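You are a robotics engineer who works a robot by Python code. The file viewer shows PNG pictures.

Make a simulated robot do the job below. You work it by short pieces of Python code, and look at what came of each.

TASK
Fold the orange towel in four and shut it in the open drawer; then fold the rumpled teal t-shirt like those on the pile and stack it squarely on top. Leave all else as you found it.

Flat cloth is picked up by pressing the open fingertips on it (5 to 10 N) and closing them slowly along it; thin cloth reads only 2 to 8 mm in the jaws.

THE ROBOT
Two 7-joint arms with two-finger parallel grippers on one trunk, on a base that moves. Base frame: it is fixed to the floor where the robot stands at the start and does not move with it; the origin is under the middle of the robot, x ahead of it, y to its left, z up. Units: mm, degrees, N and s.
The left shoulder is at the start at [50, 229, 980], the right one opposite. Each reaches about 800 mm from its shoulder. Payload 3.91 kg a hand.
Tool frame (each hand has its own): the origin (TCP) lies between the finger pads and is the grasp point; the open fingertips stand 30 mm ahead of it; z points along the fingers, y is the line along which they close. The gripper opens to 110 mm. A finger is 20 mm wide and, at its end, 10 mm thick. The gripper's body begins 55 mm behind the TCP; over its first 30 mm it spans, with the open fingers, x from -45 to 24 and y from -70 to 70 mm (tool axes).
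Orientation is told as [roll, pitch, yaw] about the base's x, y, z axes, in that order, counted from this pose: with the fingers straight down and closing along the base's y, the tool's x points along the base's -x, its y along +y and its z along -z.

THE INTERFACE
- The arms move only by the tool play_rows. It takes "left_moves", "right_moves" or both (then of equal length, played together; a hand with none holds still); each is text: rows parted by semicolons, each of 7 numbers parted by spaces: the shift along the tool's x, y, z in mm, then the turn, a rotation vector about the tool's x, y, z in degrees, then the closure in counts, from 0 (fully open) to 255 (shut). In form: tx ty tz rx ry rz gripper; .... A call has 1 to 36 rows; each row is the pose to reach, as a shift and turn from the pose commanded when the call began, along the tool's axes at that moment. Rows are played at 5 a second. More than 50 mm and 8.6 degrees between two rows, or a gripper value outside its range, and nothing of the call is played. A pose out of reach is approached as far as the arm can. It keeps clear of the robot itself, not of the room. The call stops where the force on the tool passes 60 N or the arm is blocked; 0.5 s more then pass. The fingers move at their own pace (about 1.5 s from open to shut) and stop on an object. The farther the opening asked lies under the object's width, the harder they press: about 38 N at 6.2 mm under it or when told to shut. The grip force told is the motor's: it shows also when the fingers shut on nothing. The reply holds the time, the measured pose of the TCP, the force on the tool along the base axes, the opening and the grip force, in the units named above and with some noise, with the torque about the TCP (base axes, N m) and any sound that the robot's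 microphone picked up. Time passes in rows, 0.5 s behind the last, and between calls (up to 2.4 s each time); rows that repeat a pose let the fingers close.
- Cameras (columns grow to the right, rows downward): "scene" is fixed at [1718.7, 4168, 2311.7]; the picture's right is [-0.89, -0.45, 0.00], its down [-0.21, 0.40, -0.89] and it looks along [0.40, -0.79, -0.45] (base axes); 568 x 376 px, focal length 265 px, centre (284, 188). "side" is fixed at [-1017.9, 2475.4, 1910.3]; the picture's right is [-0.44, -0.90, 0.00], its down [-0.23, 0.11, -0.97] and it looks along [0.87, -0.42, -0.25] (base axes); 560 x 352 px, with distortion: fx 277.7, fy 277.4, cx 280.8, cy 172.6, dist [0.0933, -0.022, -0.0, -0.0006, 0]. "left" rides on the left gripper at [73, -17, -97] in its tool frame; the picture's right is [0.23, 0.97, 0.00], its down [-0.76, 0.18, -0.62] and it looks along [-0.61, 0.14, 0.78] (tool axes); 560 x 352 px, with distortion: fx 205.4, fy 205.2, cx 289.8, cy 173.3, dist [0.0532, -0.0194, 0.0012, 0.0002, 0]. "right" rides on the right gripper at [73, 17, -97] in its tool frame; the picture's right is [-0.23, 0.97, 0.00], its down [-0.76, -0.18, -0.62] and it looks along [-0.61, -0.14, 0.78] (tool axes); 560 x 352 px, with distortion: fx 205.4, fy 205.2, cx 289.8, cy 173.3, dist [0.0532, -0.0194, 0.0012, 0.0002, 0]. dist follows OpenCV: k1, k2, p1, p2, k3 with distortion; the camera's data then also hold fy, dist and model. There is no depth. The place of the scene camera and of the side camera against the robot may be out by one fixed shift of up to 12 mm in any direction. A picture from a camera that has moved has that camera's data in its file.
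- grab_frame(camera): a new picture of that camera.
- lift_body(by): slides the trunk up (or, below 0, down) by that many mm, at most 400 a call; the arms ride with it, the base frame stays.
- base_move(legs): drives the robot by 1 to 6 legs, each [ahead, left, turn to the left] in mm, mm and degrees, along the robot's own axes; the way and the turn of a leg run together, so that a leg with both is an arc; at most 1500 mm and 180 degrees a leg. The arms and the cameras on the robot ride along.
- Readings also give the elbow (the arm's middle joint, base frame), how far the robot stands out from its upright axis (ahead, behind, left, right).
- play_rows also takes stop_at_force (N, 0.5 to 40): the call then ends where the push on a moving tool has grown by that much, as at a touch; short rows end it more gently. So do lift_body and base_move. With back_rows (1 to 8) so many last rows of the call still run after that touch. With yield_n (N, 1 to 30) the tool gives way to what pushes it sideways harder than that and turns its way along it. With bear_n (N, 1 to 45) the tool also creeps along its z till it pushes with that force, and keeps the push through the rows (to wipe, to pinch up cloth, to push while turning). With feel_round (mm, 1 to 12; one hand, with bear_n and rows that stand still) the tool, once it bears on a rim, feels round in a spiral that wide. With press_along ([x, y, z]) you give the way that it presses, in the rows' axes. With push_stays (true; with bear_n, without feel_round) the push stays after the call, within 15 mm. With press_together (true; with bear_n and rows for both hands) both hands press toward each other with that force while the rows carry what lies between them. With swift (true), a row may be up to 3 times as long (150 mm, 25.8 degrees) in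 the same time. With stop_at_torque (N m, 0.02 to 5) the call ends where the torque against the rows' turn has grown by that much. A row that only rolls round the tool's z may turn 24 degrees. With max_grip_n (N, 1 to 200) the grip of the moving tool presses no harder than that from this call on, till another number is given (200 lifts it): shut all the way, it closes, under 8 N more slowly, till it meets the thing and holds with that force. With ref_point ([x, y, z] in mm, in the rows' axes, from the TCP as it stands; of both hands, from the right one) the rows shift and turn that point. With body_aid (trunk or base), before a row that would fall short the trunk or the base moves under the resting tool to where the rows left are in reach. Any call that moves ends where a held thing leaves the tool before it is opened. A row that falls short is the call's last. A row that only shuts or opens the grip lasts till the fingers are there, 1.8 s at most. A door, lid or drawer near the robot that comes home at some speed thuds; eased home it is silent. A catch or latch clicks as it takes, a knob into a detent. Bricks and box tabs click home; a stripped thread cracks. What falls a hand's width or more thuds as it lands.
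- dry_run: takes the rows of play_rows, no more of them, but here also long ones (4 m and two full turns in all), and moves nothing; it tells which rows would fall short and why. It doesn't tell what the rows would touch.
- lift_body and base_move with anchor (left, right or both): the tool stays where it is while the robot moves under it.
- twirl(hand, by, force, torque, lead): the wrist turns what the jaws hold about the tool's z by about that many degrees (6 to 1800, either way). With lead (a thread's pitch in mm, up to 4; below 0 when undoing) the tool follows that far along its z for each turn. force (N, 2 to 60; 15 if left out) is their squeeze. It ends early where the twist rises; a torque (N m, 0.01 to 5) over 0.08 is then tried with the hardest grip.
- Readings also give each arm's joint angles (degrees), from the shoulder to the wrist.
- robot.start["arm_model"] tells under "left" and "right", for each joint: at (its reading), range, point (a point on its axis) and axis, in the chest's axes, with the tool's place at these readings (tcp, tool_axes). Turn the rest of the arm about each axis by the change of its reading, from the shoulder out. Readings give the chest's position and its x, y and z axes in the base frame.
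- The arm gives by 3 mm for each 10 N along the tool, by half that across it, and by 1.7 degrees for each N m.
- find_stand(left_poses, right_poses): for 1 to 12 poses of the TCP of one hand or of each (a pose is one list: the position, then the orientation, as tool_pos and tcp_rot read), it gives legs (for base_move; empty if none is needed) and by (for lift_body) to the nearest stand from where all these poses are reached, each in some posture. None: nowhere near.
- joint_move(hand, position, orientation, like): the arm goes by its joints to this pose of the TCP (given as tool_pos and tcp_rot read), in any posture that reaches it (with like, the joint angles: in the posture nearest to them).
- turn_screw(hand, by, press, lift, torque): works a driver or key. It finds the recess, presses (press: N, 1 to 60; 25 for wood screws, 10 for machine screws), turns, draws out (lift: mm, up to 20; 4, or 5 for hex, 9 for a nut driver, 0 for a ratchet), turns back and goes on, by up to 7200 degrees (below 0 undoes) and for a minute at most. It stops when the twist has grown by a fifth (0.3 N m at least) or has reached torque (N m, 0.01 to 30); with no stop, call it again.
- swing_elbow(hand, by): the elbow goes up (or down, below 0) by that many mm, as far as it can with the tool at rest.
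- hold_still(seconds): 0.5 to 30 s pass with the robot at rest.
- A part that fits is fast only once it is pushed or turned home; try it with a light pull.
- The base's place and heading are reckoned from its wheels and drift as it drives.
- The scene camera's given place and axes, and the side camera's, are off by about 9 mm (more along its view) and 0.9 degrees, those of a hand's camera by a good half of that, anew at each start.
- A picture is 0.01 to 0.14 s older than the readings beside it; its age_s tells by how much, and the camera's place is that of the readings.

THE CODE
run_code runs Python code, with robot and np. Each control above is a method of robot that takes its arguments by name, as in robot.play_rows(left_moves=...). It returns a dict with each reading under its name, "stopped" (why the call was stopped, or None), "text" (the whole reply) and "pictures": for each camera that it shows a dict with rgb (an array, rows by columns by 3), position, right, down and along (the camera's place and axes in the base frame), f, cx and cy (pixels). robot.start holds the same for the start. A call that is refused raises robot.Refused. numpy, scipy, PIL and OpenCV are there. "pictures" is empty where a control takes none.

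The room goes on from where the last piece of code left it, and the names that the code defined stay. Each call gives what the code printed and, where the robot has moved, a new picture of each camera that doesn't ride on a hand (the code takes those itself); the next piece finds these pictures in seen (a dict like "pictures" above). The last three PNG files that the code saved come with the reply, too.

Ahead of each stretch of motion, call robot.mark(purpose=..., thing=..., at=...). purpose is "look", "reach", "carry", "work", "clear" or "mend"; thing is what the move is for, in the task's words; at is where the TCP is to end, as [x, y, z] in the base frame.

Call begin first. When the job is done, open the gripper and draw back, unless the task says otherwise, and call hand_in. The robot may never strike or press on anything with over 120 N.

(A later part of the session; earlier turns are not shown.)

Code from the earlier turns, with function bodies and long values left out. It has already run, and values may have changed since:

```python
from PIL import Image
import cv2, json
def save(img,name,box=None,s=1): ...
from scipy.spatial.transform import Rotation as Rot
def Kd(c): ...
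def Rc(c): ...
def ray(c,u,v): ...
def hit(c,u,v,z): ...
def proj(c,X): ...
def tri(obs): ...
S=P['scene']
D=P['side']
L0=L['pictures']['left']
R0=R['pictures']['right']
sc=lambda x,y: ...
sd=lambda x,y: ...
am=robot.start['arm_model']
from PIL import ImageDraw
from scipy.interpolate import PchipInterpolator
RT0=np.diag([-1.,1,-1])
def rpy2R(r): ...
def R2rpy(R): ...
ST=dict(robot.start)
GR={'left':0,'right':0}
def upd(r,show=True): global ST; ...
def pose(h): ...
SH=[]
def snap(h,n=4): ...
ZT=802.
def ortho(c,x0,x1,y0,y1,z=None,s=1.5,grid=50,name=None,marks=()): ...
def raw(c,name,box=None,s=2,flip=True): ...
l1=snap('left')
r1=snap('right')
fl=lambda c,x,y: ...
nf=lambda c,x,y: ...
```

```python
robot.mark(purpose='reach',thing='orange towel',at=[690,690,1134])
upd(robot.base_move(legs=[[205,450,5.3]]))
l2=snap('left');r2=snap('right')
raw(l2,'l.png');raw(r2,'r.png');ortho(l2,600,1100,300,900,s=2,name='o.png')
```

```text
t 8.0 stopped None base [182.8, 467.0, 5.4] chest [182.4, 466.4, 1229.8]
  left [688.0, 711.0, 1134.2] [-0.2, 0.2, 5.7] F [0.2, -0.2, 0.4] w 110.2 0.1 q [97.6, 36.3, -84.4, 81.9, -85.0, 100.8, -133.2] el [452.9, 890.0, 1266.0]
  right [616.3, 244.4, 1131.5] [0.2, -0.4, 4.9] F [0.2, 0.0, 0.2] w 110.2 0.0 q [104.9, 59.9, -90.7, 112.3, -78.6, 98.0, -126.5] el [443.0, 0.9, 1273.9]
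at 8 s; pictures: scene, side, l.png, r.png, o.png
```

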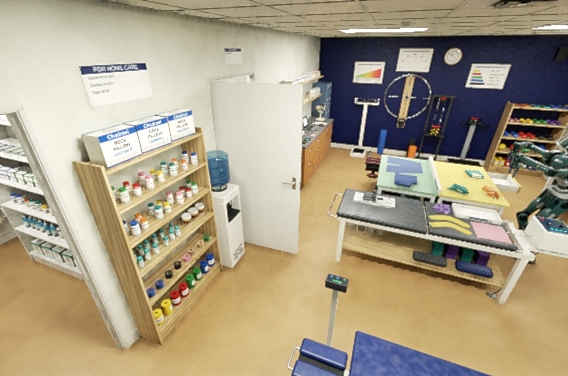

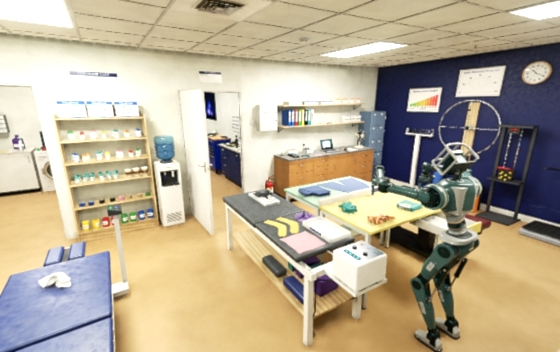

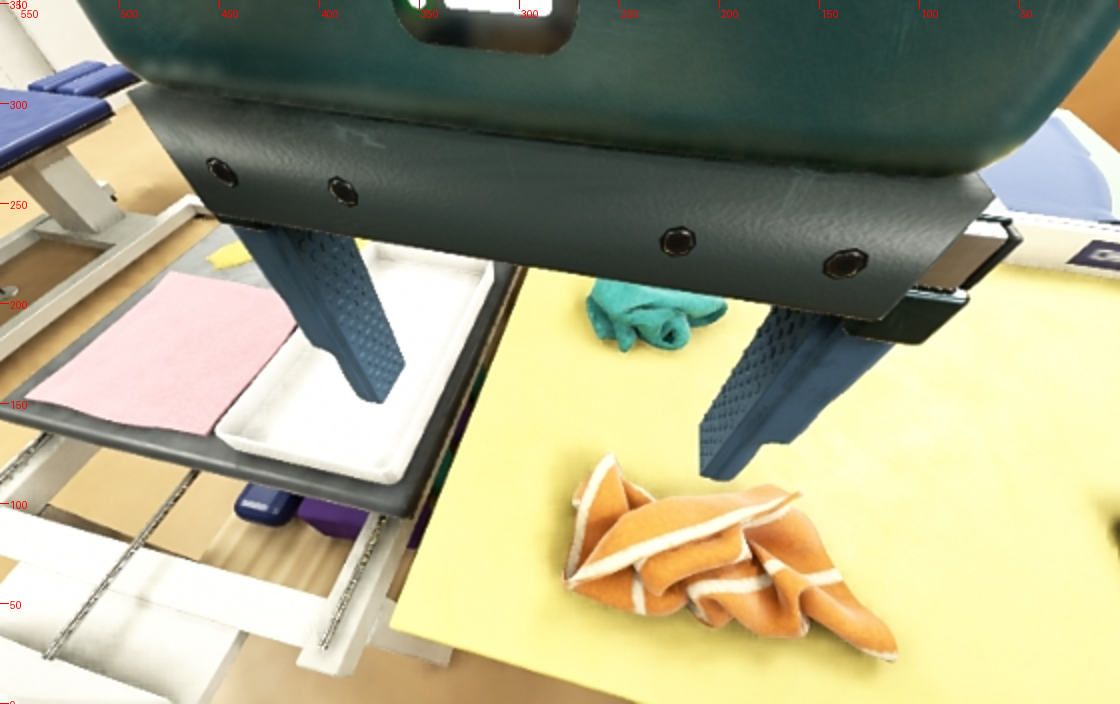

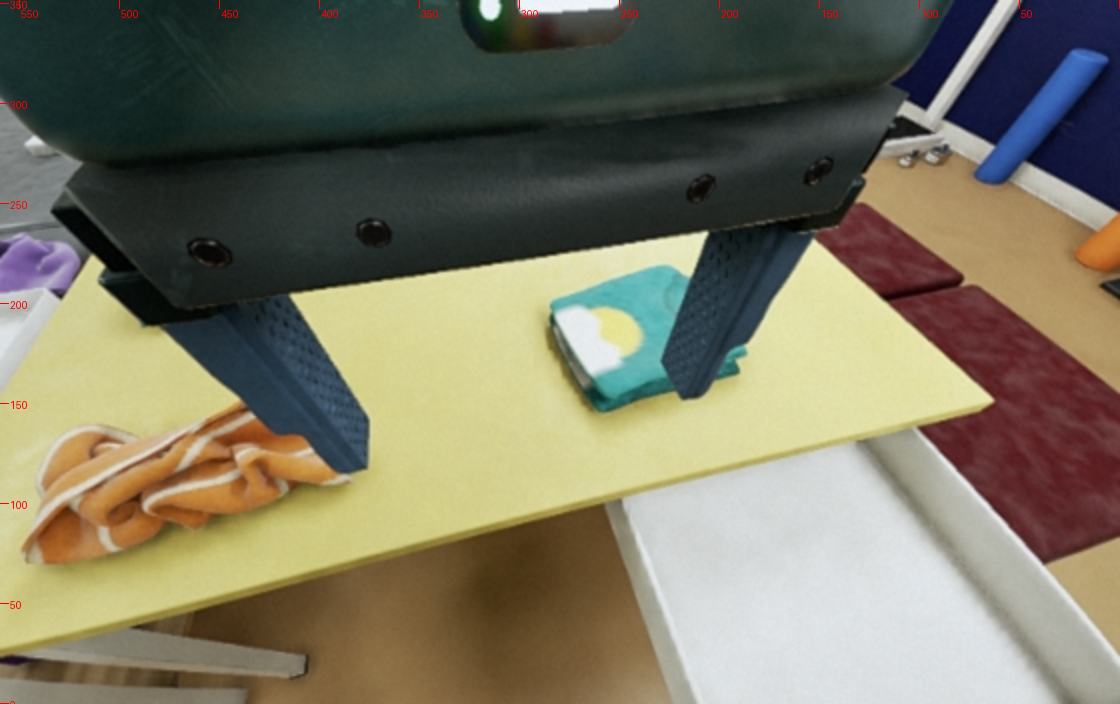

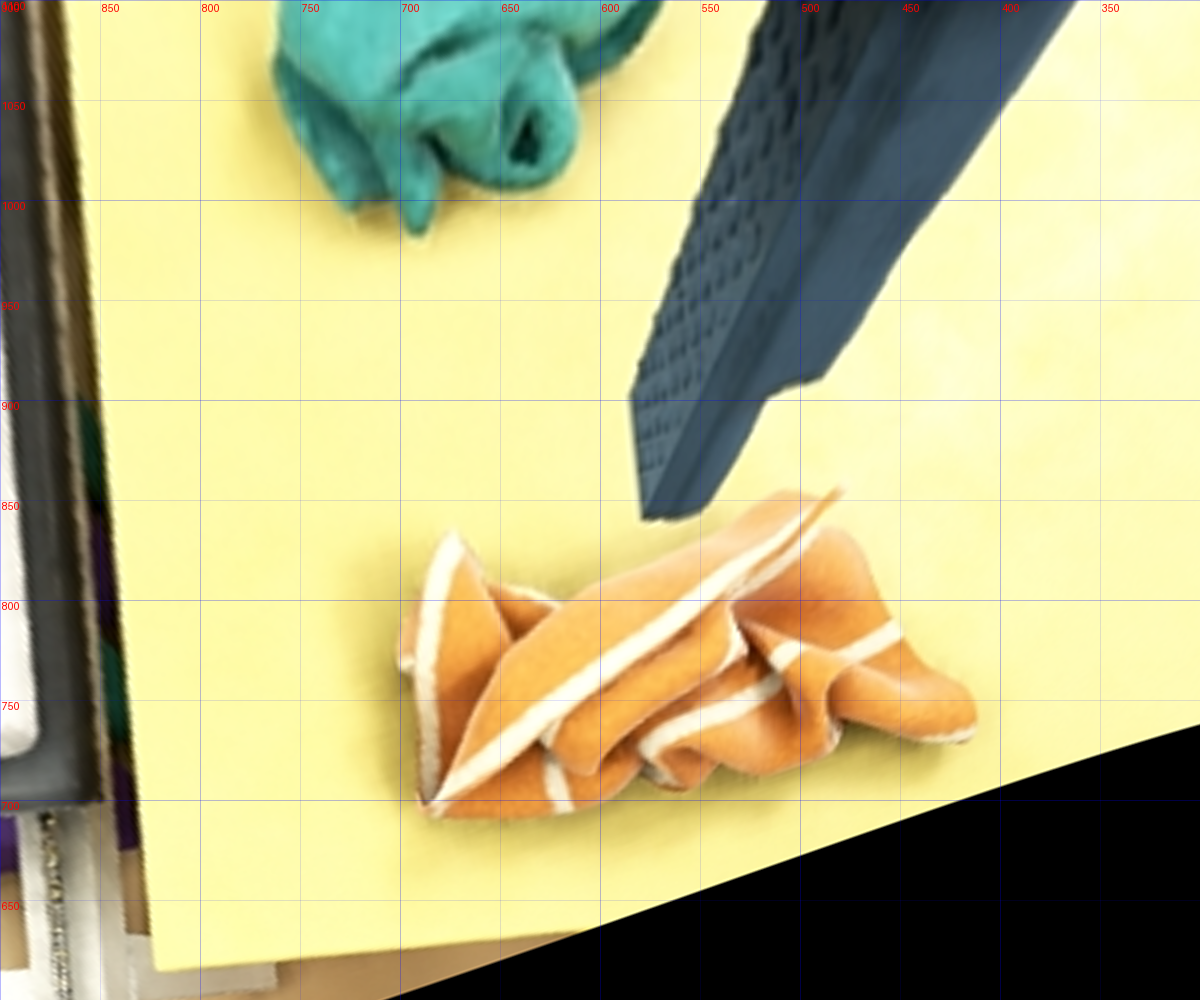

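```python
l2=snap('left',12);r2=snap('right',12)
raw(l2,'l.png',(100,10,290,135),7);raw(r2,'r.png',(370,55,560,165),7);raw(l1,'o.png',(340,150,470,230),8)
```

```text
at 8 s; pictures: l.png, r.png, o.png
```

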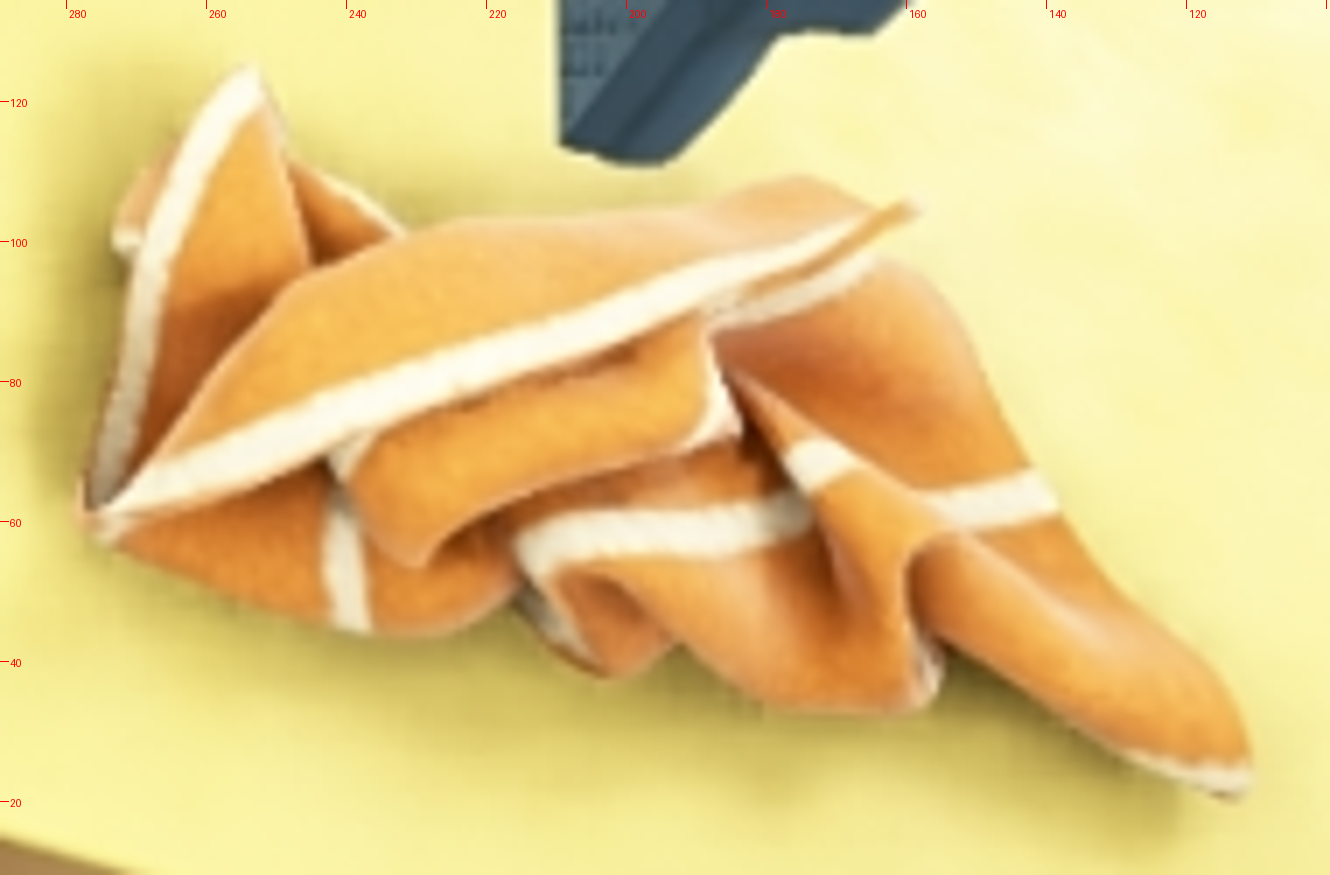

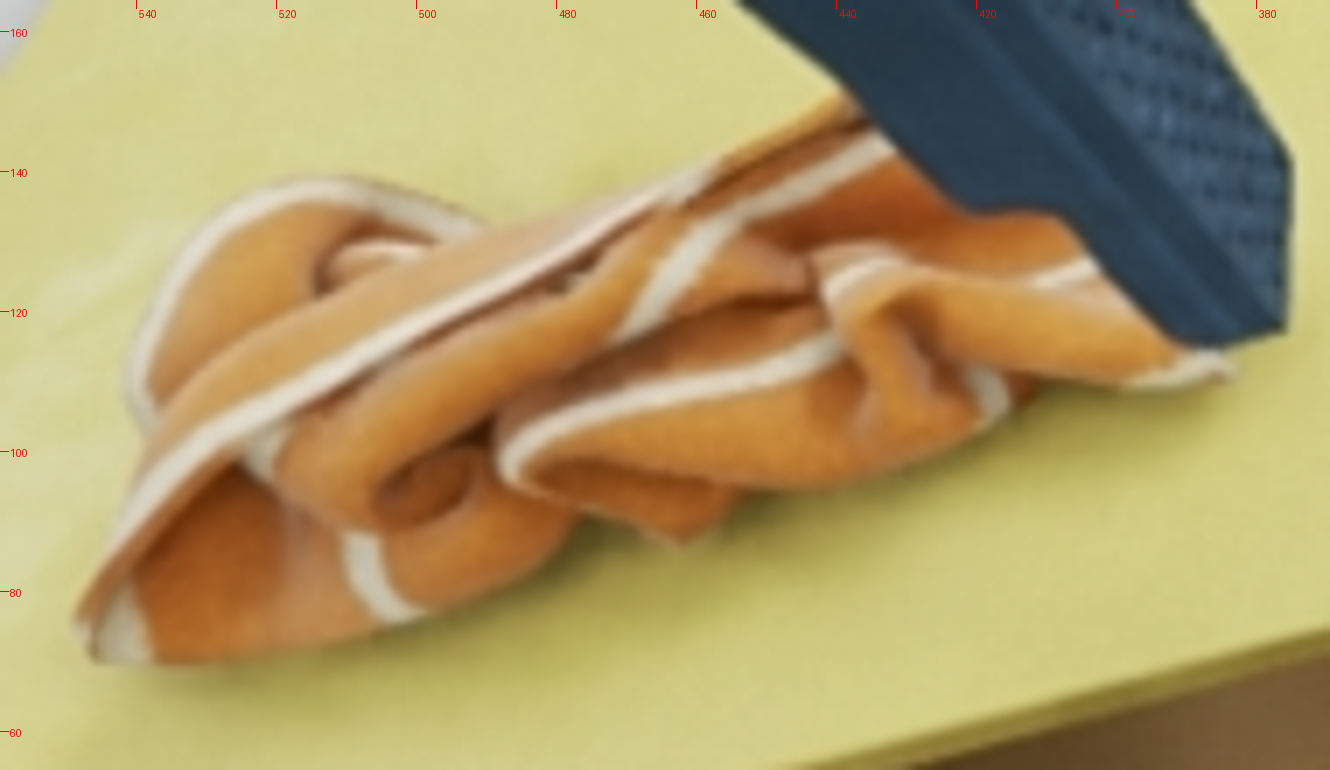

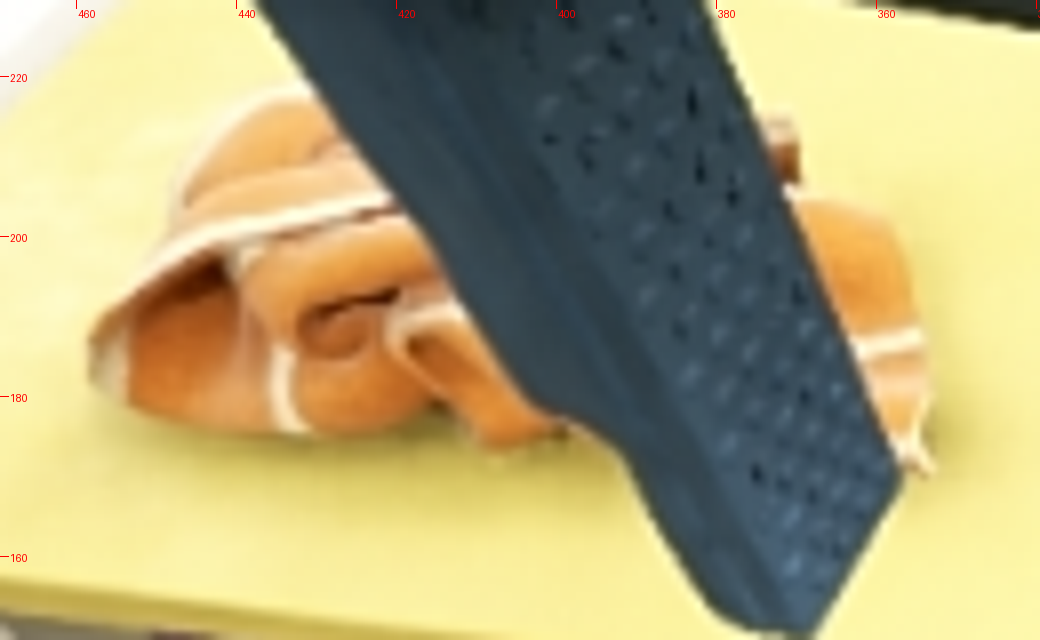

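```python
print('A',tri([(l2,158.5,105),(l1,372,214)]))
print('B',tri([(l2,111.5,22),(r2,383.5,111.5),(l1,353,170.5)]))
print('stripe2',tri([(l2,172,69),(r2,436,126)]))
print('stripe loop',tri([(l2,214,56),(r2,487,98),(l1,420,189)]))
print('left bend',tri([(l2,276,60),(r2,547,75),(l1,457.5,186)]))
print('str',tri([(l2,140,64),(l1,355,187)]))
print('str',tri([(l2,166,96),(l1,370,205.5)]))
print('str',tri([(l2,157,38),(r2,418,107)]))
print('str',tri([(l2,186,73),(r2,469,117)]))
print('twist',tri([(l2,186,91),(r2,457,141)]))
from scipy.optimize import least_squares
def fk(h,q,full=False):
    m=am[h];R=np.eye(3);t=np.zeros(3);pts=[]
    for i in range(7):
        a=np.array(m['axis'][i]);a=a/np.linalg.norm(a);p=np.array(m['point'][i]);pts.append(R@p+t)
        Ri=Rot.from_rotvec(a*np.radians(q[i]-m['at'][i])).as_matrix()
        t=R@(p-Ri@p)+t;R=R@Ri
    T=np.array(m['tool_axes']).T
    return (R@np.array(m['tcp'])+t,R@T,pts) if full else (R@np.array(m['tcp'])+t,R@T)
def chest(): return np.array(ST['chest position'],float),np.array(ST['chest axes'],float).T
def mkchest(x,y,z,hd): return np.array([x,y,z],float),Rot.from_euler('z',hd,degrees=True).as_matrix()
def ik(h,p,R,q0=None,ch=None):
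    cp,cR=ch or chest(); pl=cR.T@(np.array(p,float)-cp);Rl=cR.T@R
    q0=np.array(ST[h+'_joint angles'] if q0 is None else q0,float);rg=np.array(am[h]['range'])
    lo,hi=rg[:,0]+3,rg[:,1]-3;q0=np.clip(q0,lo+.1,hi-.1)
    def f(q):
        a,b=fk(h,q);return np.r_[a-pl,Rot.from_matrix(b@Rl.T).as_rotvec()*300,(q-q0)*0.02]
    s=least_squares(f,q0,bounds=(lo,hi));e=f(s.x)
    return s.x.round(0),round(np.linalg.norm(e[:3]),1),round(np.degrees(np.linalg.norm(e[3:6])/300),1)
for h in('left','right'):
    a,b=fk(h,ST[h+'_joint angles']);cp,cR=chest();print(cR@a+cp,R2rpy(cR@b))
def plan(h,keys,ns=None,v=42.,w=7.5):
    """keys: list of (p,rpy or R,grip) ; returns dense poses"""
    p0,R0_=pose(h);ps=[p0];Rs=[R0_];gs=[GR[h]]
    for p,r,g in keys:
        ps.append(ps[-1] if p is None else np.array(p,float))
        Rs.append(Rs[-1] if r is None else (np.array(r,float) if np.ndim(r)==2 else rpy2R(r)))
        gs.append(gs[-1] if g is None else g)
    need=[max(np.linalg.norm(ps[i+1]-ps[i])/v,np.degrees(Rot.from_matrix(Rs[i].T@Rs[i+1]).magnitude())/w,0.5) for i in range(len(keys))]
    return ps,Rs,gs,need
def dense(ps,Rs,gs,ts,N):
    from scipy.spatial.transform import Slerp
    T=ts[-1];u=np.arange(1,N+1)/N
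    a=min(.3,1.5/N)
    s=np.where(u<a,u*u/(2*a),np.where(u>1-a,1-a-(1-u)**2/(2*a),u-a/2))/(1-a) if N>3 else u
    t=np.clip(s*T,0,T)
    Pp=PchipInterpolator(ts,np.array(ps))(t) if len(ts)>2 else np.array([ps[0]+(ps[1]-ps[0])*x/T for x in t])
    Rr=Slerp(ts,Rot.from_matrix(np.array(Rs)))(t).as_matrix()
    return Pp,Rr,np.interp(t,ts,gs)
def rows_txt(p0,R0_,Pp,Rr,G):
    return '; '.join(' '.join('%.1f'%x for x in np.r_[R0_.T@(p-p0),np.degrees(Rot.from_matrix(R0_.T@R).as_rotvec())])+' %d'%round(g) for p,R,g in zip(Pp,Rr,G))
def build(left=None,right=None,v=42.,w=7.5,hold=0,lim=(49,8.4)):
    K={h:k for h,k in(('left',left),('right',right)) if k}
    pl={h:plan(h,k,v=v,w=w) for h,k in K.items()}
    if len(set(len(k) for k in K.values()))==1:
        nd=np.max([pl[h][3] for h in K],0);TS={h:np.r_[0,np.cumsum(nd)] for h in K}
    else: TS={h:np.r_[0,np.cumsum(pl[h][3])] for h in K}
    N=int(np.ceil(max(t[-1] for t in TS.values())))
    N+= 1 if N>3 else 0
    while True:
        out={h:dense(*pl[h][:3],TS[h],N) for h in K};ok=True
        for h in K:
            Pp=np.vstack([pl[h][0][0],out[h][0]]);Rr=Rot.from_matrix(np.concatenate([[pl[h][1][0]],out[h][1]]))
            if np.linalg.norm(np.diff(Pp,axis=0),axis=1).max()>lim[0] or np.degrees((Rr[:-1].inv()*Rr[1:]).magnitude()).max()>lim[1]: ok=False
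        if ok: break
        N+=1
    if hold: out={h:tuple(np.concatenate([x,np.repeat(x[-1:],hold,0)]) for x in o) for h,o in out.items()}
    return out
def dry(left=None,right=None,**k):
    out=build(left,right,**k);N=len(next(iter(out.values()))[0]);idx=np.unique(np.linspace(0,N-1,min(N,36)).round().astype(int))
    r=robot.dry_run(**{h+'_moves':rows_txt(*pose(h),*[x[idx] for x in o]) for h,o in out.items()});print('dry',N,r['text']);return r
def go(left=None,right=None,v=42.,w=7.5,hold=0,show=True,**kw):
    out=build(left,right,v,w,hold,lim=(145,25) if kw.get('swift') else (49,8.4));N=len(next(iter(out.values()))[0])
    nch=int(np.ceil(N/36));cuts=np.linspace(0,N,nch+1).round().astype(int);st={h:pose(h) for h in out}
    for a,b in zip(cuts[:-1],cuts[1:]):
        r=robot.play_rows(**{h+'_moves':rows_txt(*st[h],*[x[a:b] for x in o]) for h,o in out.items()},**kw)
        upd(r,show and (b==N or bool(r['stopped'])))
        for h,o in out.items(): GR[h]=int(round(o[2][b-1]));st[h]=(o[0][b-1],o[1][b-1])
        if r['stopped']: break
    return r
def gw(mm): return int(round(255*(1-mm/110.)))
```

```text
A (array([829.4, 502. , 851.6]), [np.float64(1.0), np.float64(1.0)])
B (array([733.5, 418.7, 810.1]), [np.float64(3.2), np.float64(8.0), np.float64(6.1)])
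stripe2 (array([766.3, 520. , 840.6]), [np.float64(5.9), np.float64(5.9)])
stripe loop (array([722.2, 586.2, 842.9]), [np.float64(6.2), np.float64(5.8), np.float64(5.6)])
left bend (array([698.6, 683.5, 830.4]), [np.float64(8.5), np.float64(6.4), np.float64(6.6)])
str (array([788.3, 448.3, 798.5]), [np.float64(1.9), np.float64(1.9)])
str (array([822.5, 502.4, 824.6]), [np.float64(2.5), np.float64(2.5)])
str (array([732.1, 488.7, 817.8]), [np.float64(4.8), np.float64(4.8)])
str (array([748. , 554.6, 867.9]), [np.float64(0.9), np.float64(0.9)])
twist (array([787.9, 551.2, 866.1]), [np.float64(8.4), np.float64(8.4)])
[ 687.96916845  710.83912933 1134.08927697] [-0.22655392  0.19091467  5.71069838]
[ 616.22131754  244.53503667 1131.71476093] [ 0.16614132 -0.37495193  4.98825555]
at 8 s; pictures: none, as the robot has not moved
```

```python
TH=5.4;RZ=Rot.from_euler('z',TH,degrees=True).as_matrix()
toT=lambda p:RZ.T@np.array(p,float); toB=lambda p:RZ@np.array(p,float)
def camT(c):
    c=dict(c)
    if not c.get('T'):
        for k in('position','right','down','along'): c[k]=toT(c[k])
        c['T']=True
    return c
def pose(h): return toT(ST[h+'_tool_pos']),RZ.T@rpy2R(ST[h+'_tcp_rot'])
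def chest(): return toT(ST['chest position']),RZ.T@np.array(ST['chest axes'],float).T
def mark(purpose,thing,at): robot.mark(purpose=purpose,thing=thing,at=[float(x) for x in toB(at).round()])
def snap(h,n=6):
    ps=[robot.grab_frame(camera=h)['pictures'][h] for i in range(n)]
    c=camT(ps[-1]); c['rgb']=np.mean([p['rgb'].astype(float) for p in ps],0).round().astype(np.uint8); c['name']=h
    if h in('left','right'): c['w']=ST.get(h+'_width');c['pose']=pose(h)
    SH.append(c); return c
def upd(r,show=True):
    for k,v in r.items():
        if k not in('pictures',): ST[k]=v
    if show:
        print('t',r.get('t'),'stopped',r.get('stopped'),'chestT',chest()[0].round(),'hd',round(ST['robot x, y, heading'][2]-TH,1))
        for h in('left','right'):
            p,R=pose(h);print(' ',h,p.round(1),R2rpy(R).round(1),'F',toT(ST[h+'_contact_force']).round(1),'w',ST[h+'_width'],ST[h+'_finger_force'],'q',np.round(ST[h+'_joint angles']),'el',toT(ST[h+'_elbow']).round())
        known=('t:','left_','right_','trunk travel','robot x','stands out','chest ')
        ex=[l for l in r['text'].split('\n') if not l.startswith(known)]
        if ex: print('  >>',' | '.join(ex))
    return r
np.set_printoptions(suppress=True,linewidth=160)
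l1,r1,l2,r2,L0,R0,S,D=[camT(c) for c in(l1,r1,l2,r2,L0,R0,S,D)]
ch=mkchest(470,410,1230,0)
for h,p,r in [('left',[865,432,865],[0,0,-57]),('right',[778,368,828],[0,0,58]),('left',[690,540,1150],[0,0,-70]),('right',[690,270,1150],[0,0,70]),('left',[720,540,1300],[20,0,-70]),('left',[1050,540,900],[0,0,-70]),('right',[1050,270,900],[0,0,70]),('left',[730,540,840],[0,0,-70])]:
    print(h,p,r,ik(h,p,rpy2R(r),ch=ch))
mark('reach','orange towel',[995,605,1134])
upd(robot.base_move(legs=[[245,-38,0]]))
l3=snap('left');r3=snap('right')
raw(l3,'l.png');raw(r3,'r.png')
```

```text
left [865, 432, 865] [0, 0, -57] (array([  73.,   18., -102.,   96., -108.,   75., -155.]), np.float64(0.0), np.float64(0.0))
right [778, 368, 828] [0, 0, 58] (array([  71.,   21., -112.,  110., -118.,   71., -141.]), np.float64(0.0), np.float64(0.0))
left [690, 540, 1150] [0, 0, -70] (array([  89.,   34.,  -58.,  141.,  -64.,  110., -139.]), np.float64(12.3), np.float64(1.3))
right [690, 270, 1150] [0, 0, 70] (array([ 110.,   43.,  -78.,  141.,  -59.,   95., -150.]), np.float64(15.7), np.float64(1.6))
left [720, 540, 1300] [20, 0, -70] (array([ 129.,   35.,  -68.,  127.,  -54.,  112., -151.]), np.float64(0.0), np.float64(0.0))
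left [1050, 540, 900] [0, 0, -70] (array([ 102.,   14., -140.,   87.,  -90.,   42., -169.]), np.float64(55.9), np.float64(16.1))
right [1050, 270, 900] [0, 0, 70] (array([ 103.,   14., -142.,   87.,  -90.,   41., -169.]), np.float64(56.2), np.float64(16.3))
left [730, 540, 840] [0, 0, -70] (array([  68.,   40., -114.,  127., -128.,   73., -153.]), np.float64(0.0), np.float64(0.0))
t 10.1 stopped None chestT [ 465.  410. 1230.] hd 0.1
  left [ 990.4  607.6 1134.3] [-0.2  0.2  0.5] F [-0.  -0.1  0.1] w 110.2 0.1 q [  98.   36.  -84.   82.  -85.  101. -133.] el [ 772.  807. 1266.]
  right [ 876.8  149.7 1131.6] [ 0.2 -0.4 -0.2] F [-0.1 -0.2  0.1] w 110.2 0.0 q [ 105.   60.  -91.  112.  -79.   98. -126.] el [ 683.  -77. 1274.]
at 10 s; pictures: scene, side, l.png, r.png
```

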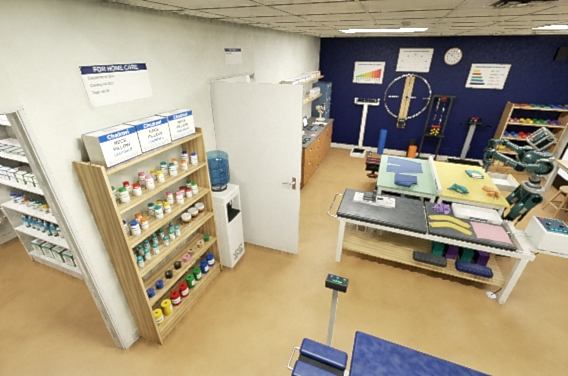

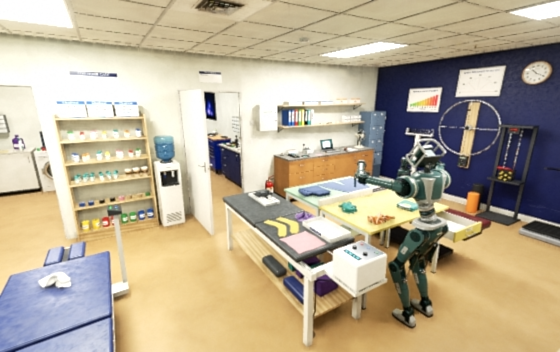

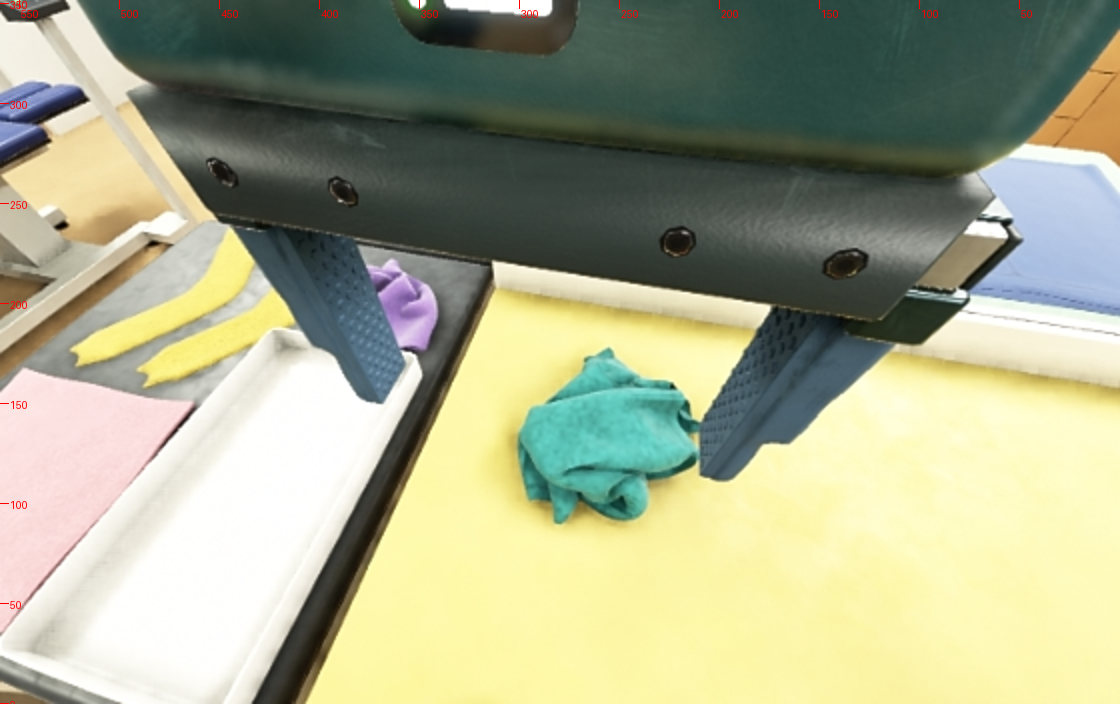

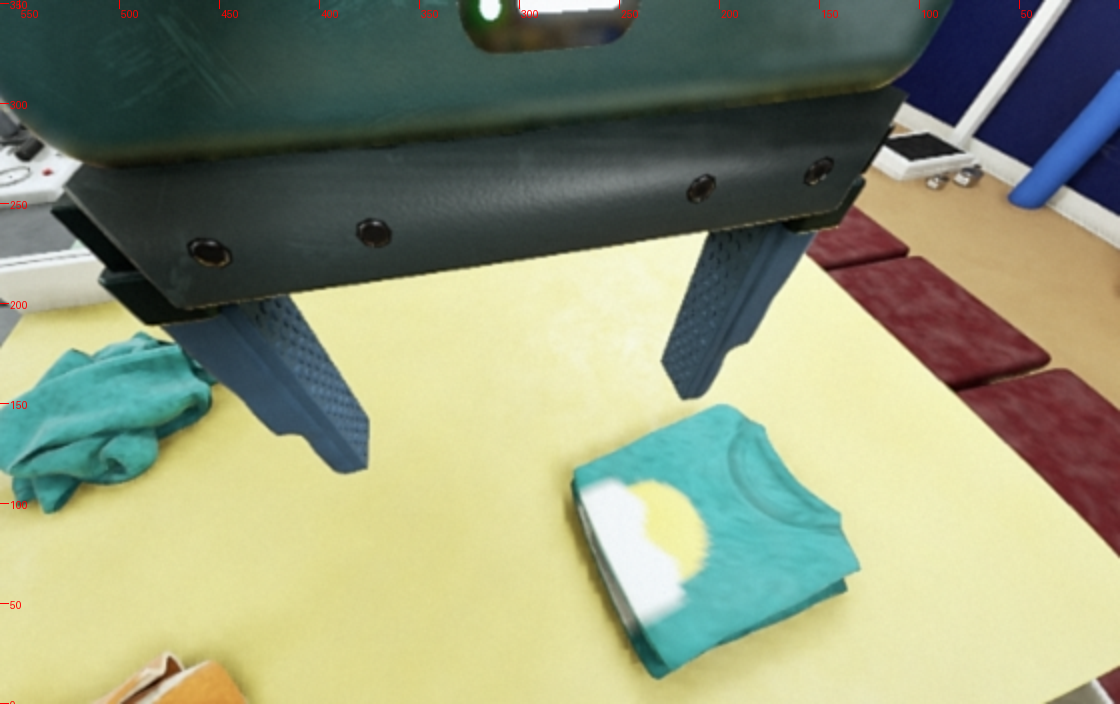

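```python
r3=snap('right',12);l3=snap('left',12)
print('pile near-left top',tri([fl(r3,664,672),fl(r2,603,403)]),'near-right top',tri([fl(r3,859,568),fl(r2,746,351)]),'far-left',tri([fl(r3,574,470),fl(r2,551,303)]),'far right',tri([fl(r3,724,405),fl(r2,666,266)]))
ortho(r3,760,1100,-230,130,z=835,s=3,name='o.png')
a=raw(r2,None,(175,135,295,225),6);b=raw(l1,None,(160,150,270,215),6)
c=Image.new('RGB',(1400,560));c.paste(a,(0,0));c.paste(b,(730,0));c.save('r.png')
ortho(l3,1020,1380,400,760,z=825,s=3,name='l.png')
```

```text
pile near-left top (array([795.4,  72.1, 825. ]), [np.float64(0.3), np.float64(0.3)]) near-right top (array([ 824.4, -122.6,  827.8]), [np.float64(1.5), np.float64(1.5)]) far-left (array([963. ,  92.7, 832.2]), [np.float64(1.6), np.float64(1.6)]) far right (array([1000. ,  -94.5,  829.4]), [np.float64(2.1), np.float64(2.1)])
at 10 s; pictures: o.png, r.png, l.png
```

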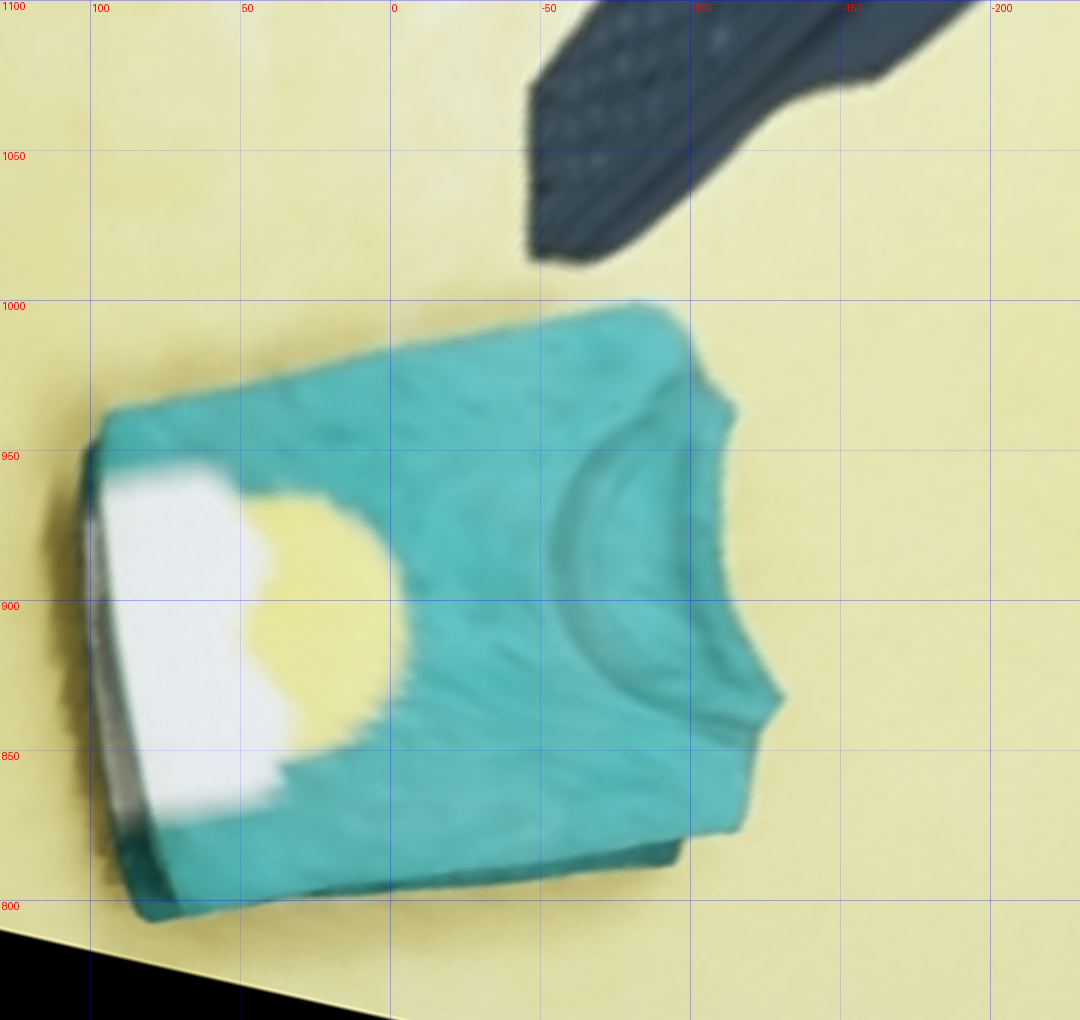

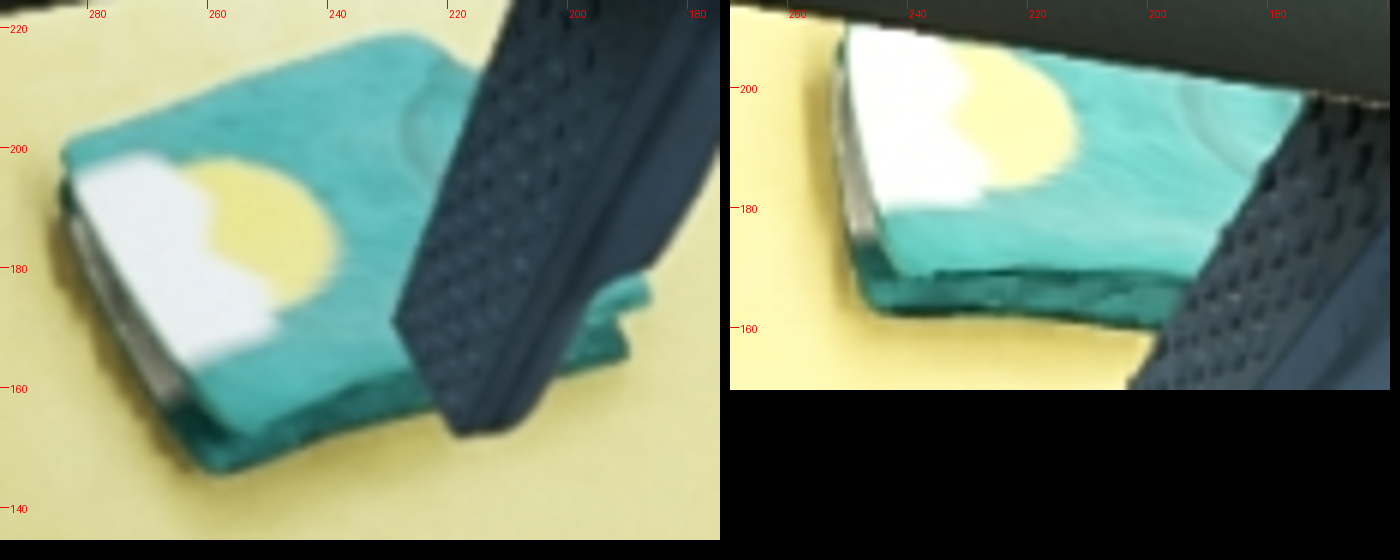

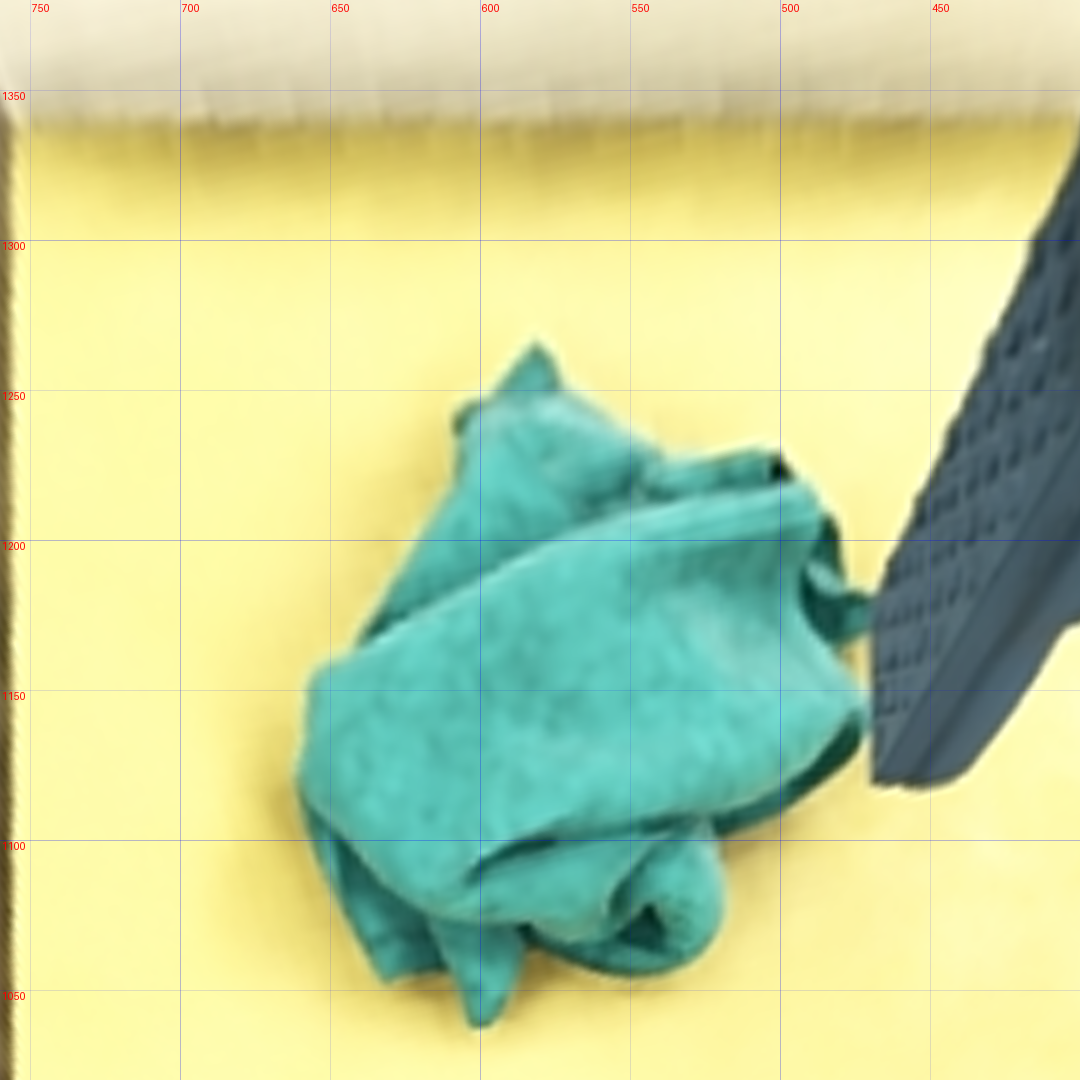

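```python
kl=[([868,440,955],[0,0,-57],gw(60))];kr=[([735,255,960],[0,-15,58],gw(65))]
dry(kl,kr)
mark('reach','orange towel',[868,440,955])
go(kl,kr)
l4=snap('left');r4=snap('right')
raw(l4,'l.png');raw(r4,'r.png')
```

```text
dry 9 right hand would fall short: row 8, 9 (row 8: joint 4 at its end (1 is at the shoulder); short by 29.0 mm and 7.0 degrees; the last pose is in reach with the trunk moved by 50.0 mm; with body_aid the robot looks for a place from which the rows are in reach)
t 12.2 stopped None chestT [ 465.  410. 1229.] hd 0.1
  left [872.7 447.7 963.1] [  0.2  -0.2 -54.5] F [ 0.2 -0.   0.6] w 61.9 0.1 q [  81.   22.  -94.  103. -100.   85. -154.] el [ 805.  739. 1183.]
  right [759.7 238.7 987.6] [  1.4 -12.8  48.4] F [-0.4  0.3  0.5] w 67.7 0.0 q [  86.   63. -101.  144. -109.   72. -146.] el [ 673.  -87. 1215.]
  >> right hand out of reach, approached as far as the arm can: row 8 (row 8: joint 4 at its end (1 is at the shoulder); short by 29.0 mm and 7.0 degrees) | left joints allow a turn about the tool's z of: [10.0, -340.0] | right joints allow a turn about the tool's z of: [320.0, -30.0]
at 12 s; pictures: scene, side, l.png, r.png
```

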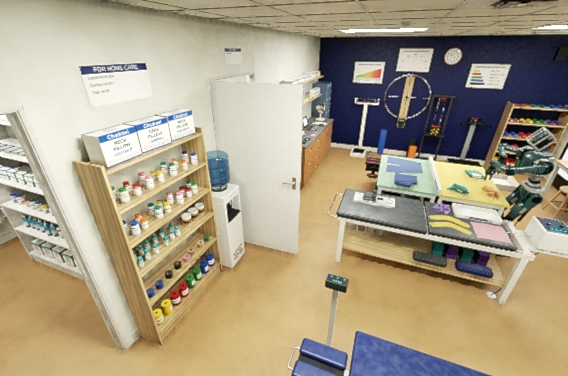

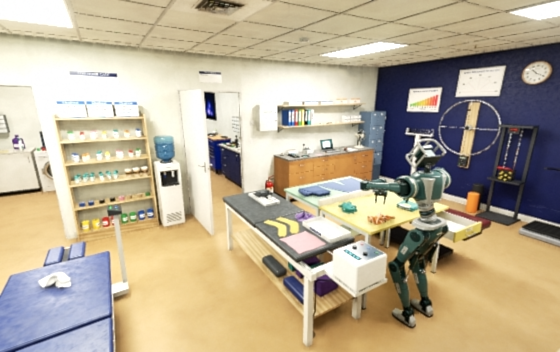

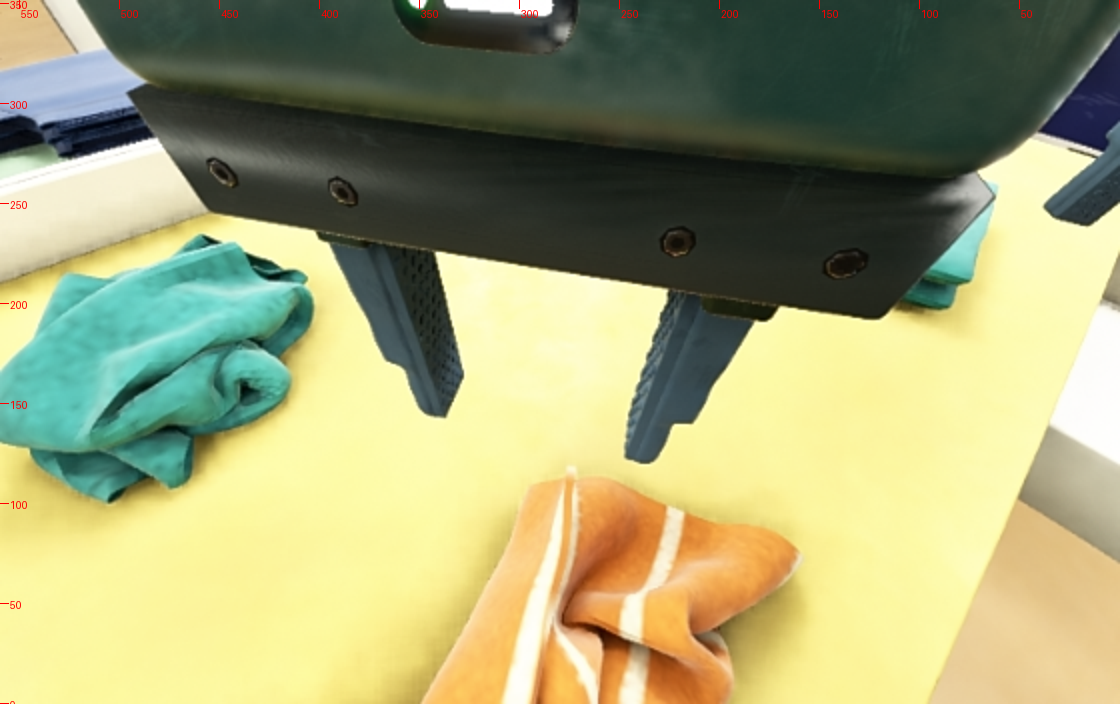

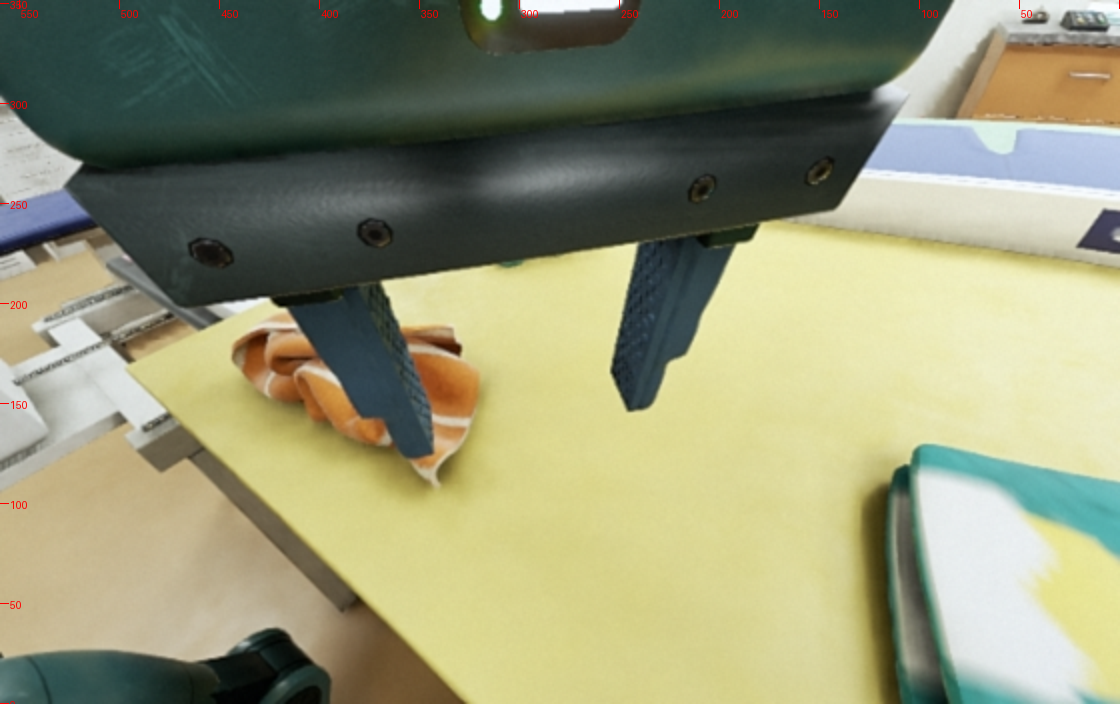

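```python
raw(l4,'l.png',(150,0,350,130),6);raw(r4,'r.png',(310,95,455,205),8)
print(tri([(l4,274,118),(l2,158.5,105),(l1,372,214),(r4,333,188)]))
print(tri([(l4,274,118),(l2,158.5,105)]))
print(tri([(l4,159,73),(r4,341.5,109),(l2,111.5,22),(r2,383.5,111.5)]))
print(tri([(r4,341.5,109),(r2,383.5,111.5)]),tri([(l4,159,73),(l2,111.5,22)]))
```

```text
(array([872.2, 424.4, 857.8]), [np.float64(1.5), np.float64(3.2), np.float64(5.8), np.float64(7.0)])
(array([874.2, 421.7, 848.5]), [np.float64(1.2), np.float64(1.2)])
(array([768.7, 352.3, 817.4]), [np.float64(2.8), np.float64(1.9), np.float64(3.7), np.float64(4.2)])
(array([769.7, 349. , 822.4]), [np.float64(0.8), np.float64(0.8)]) (array([765.8, 351.1, 813. ]), [np.float64(0.8), np.float64(0.8)])
at 12 s; pictures: l.png, r.png
```

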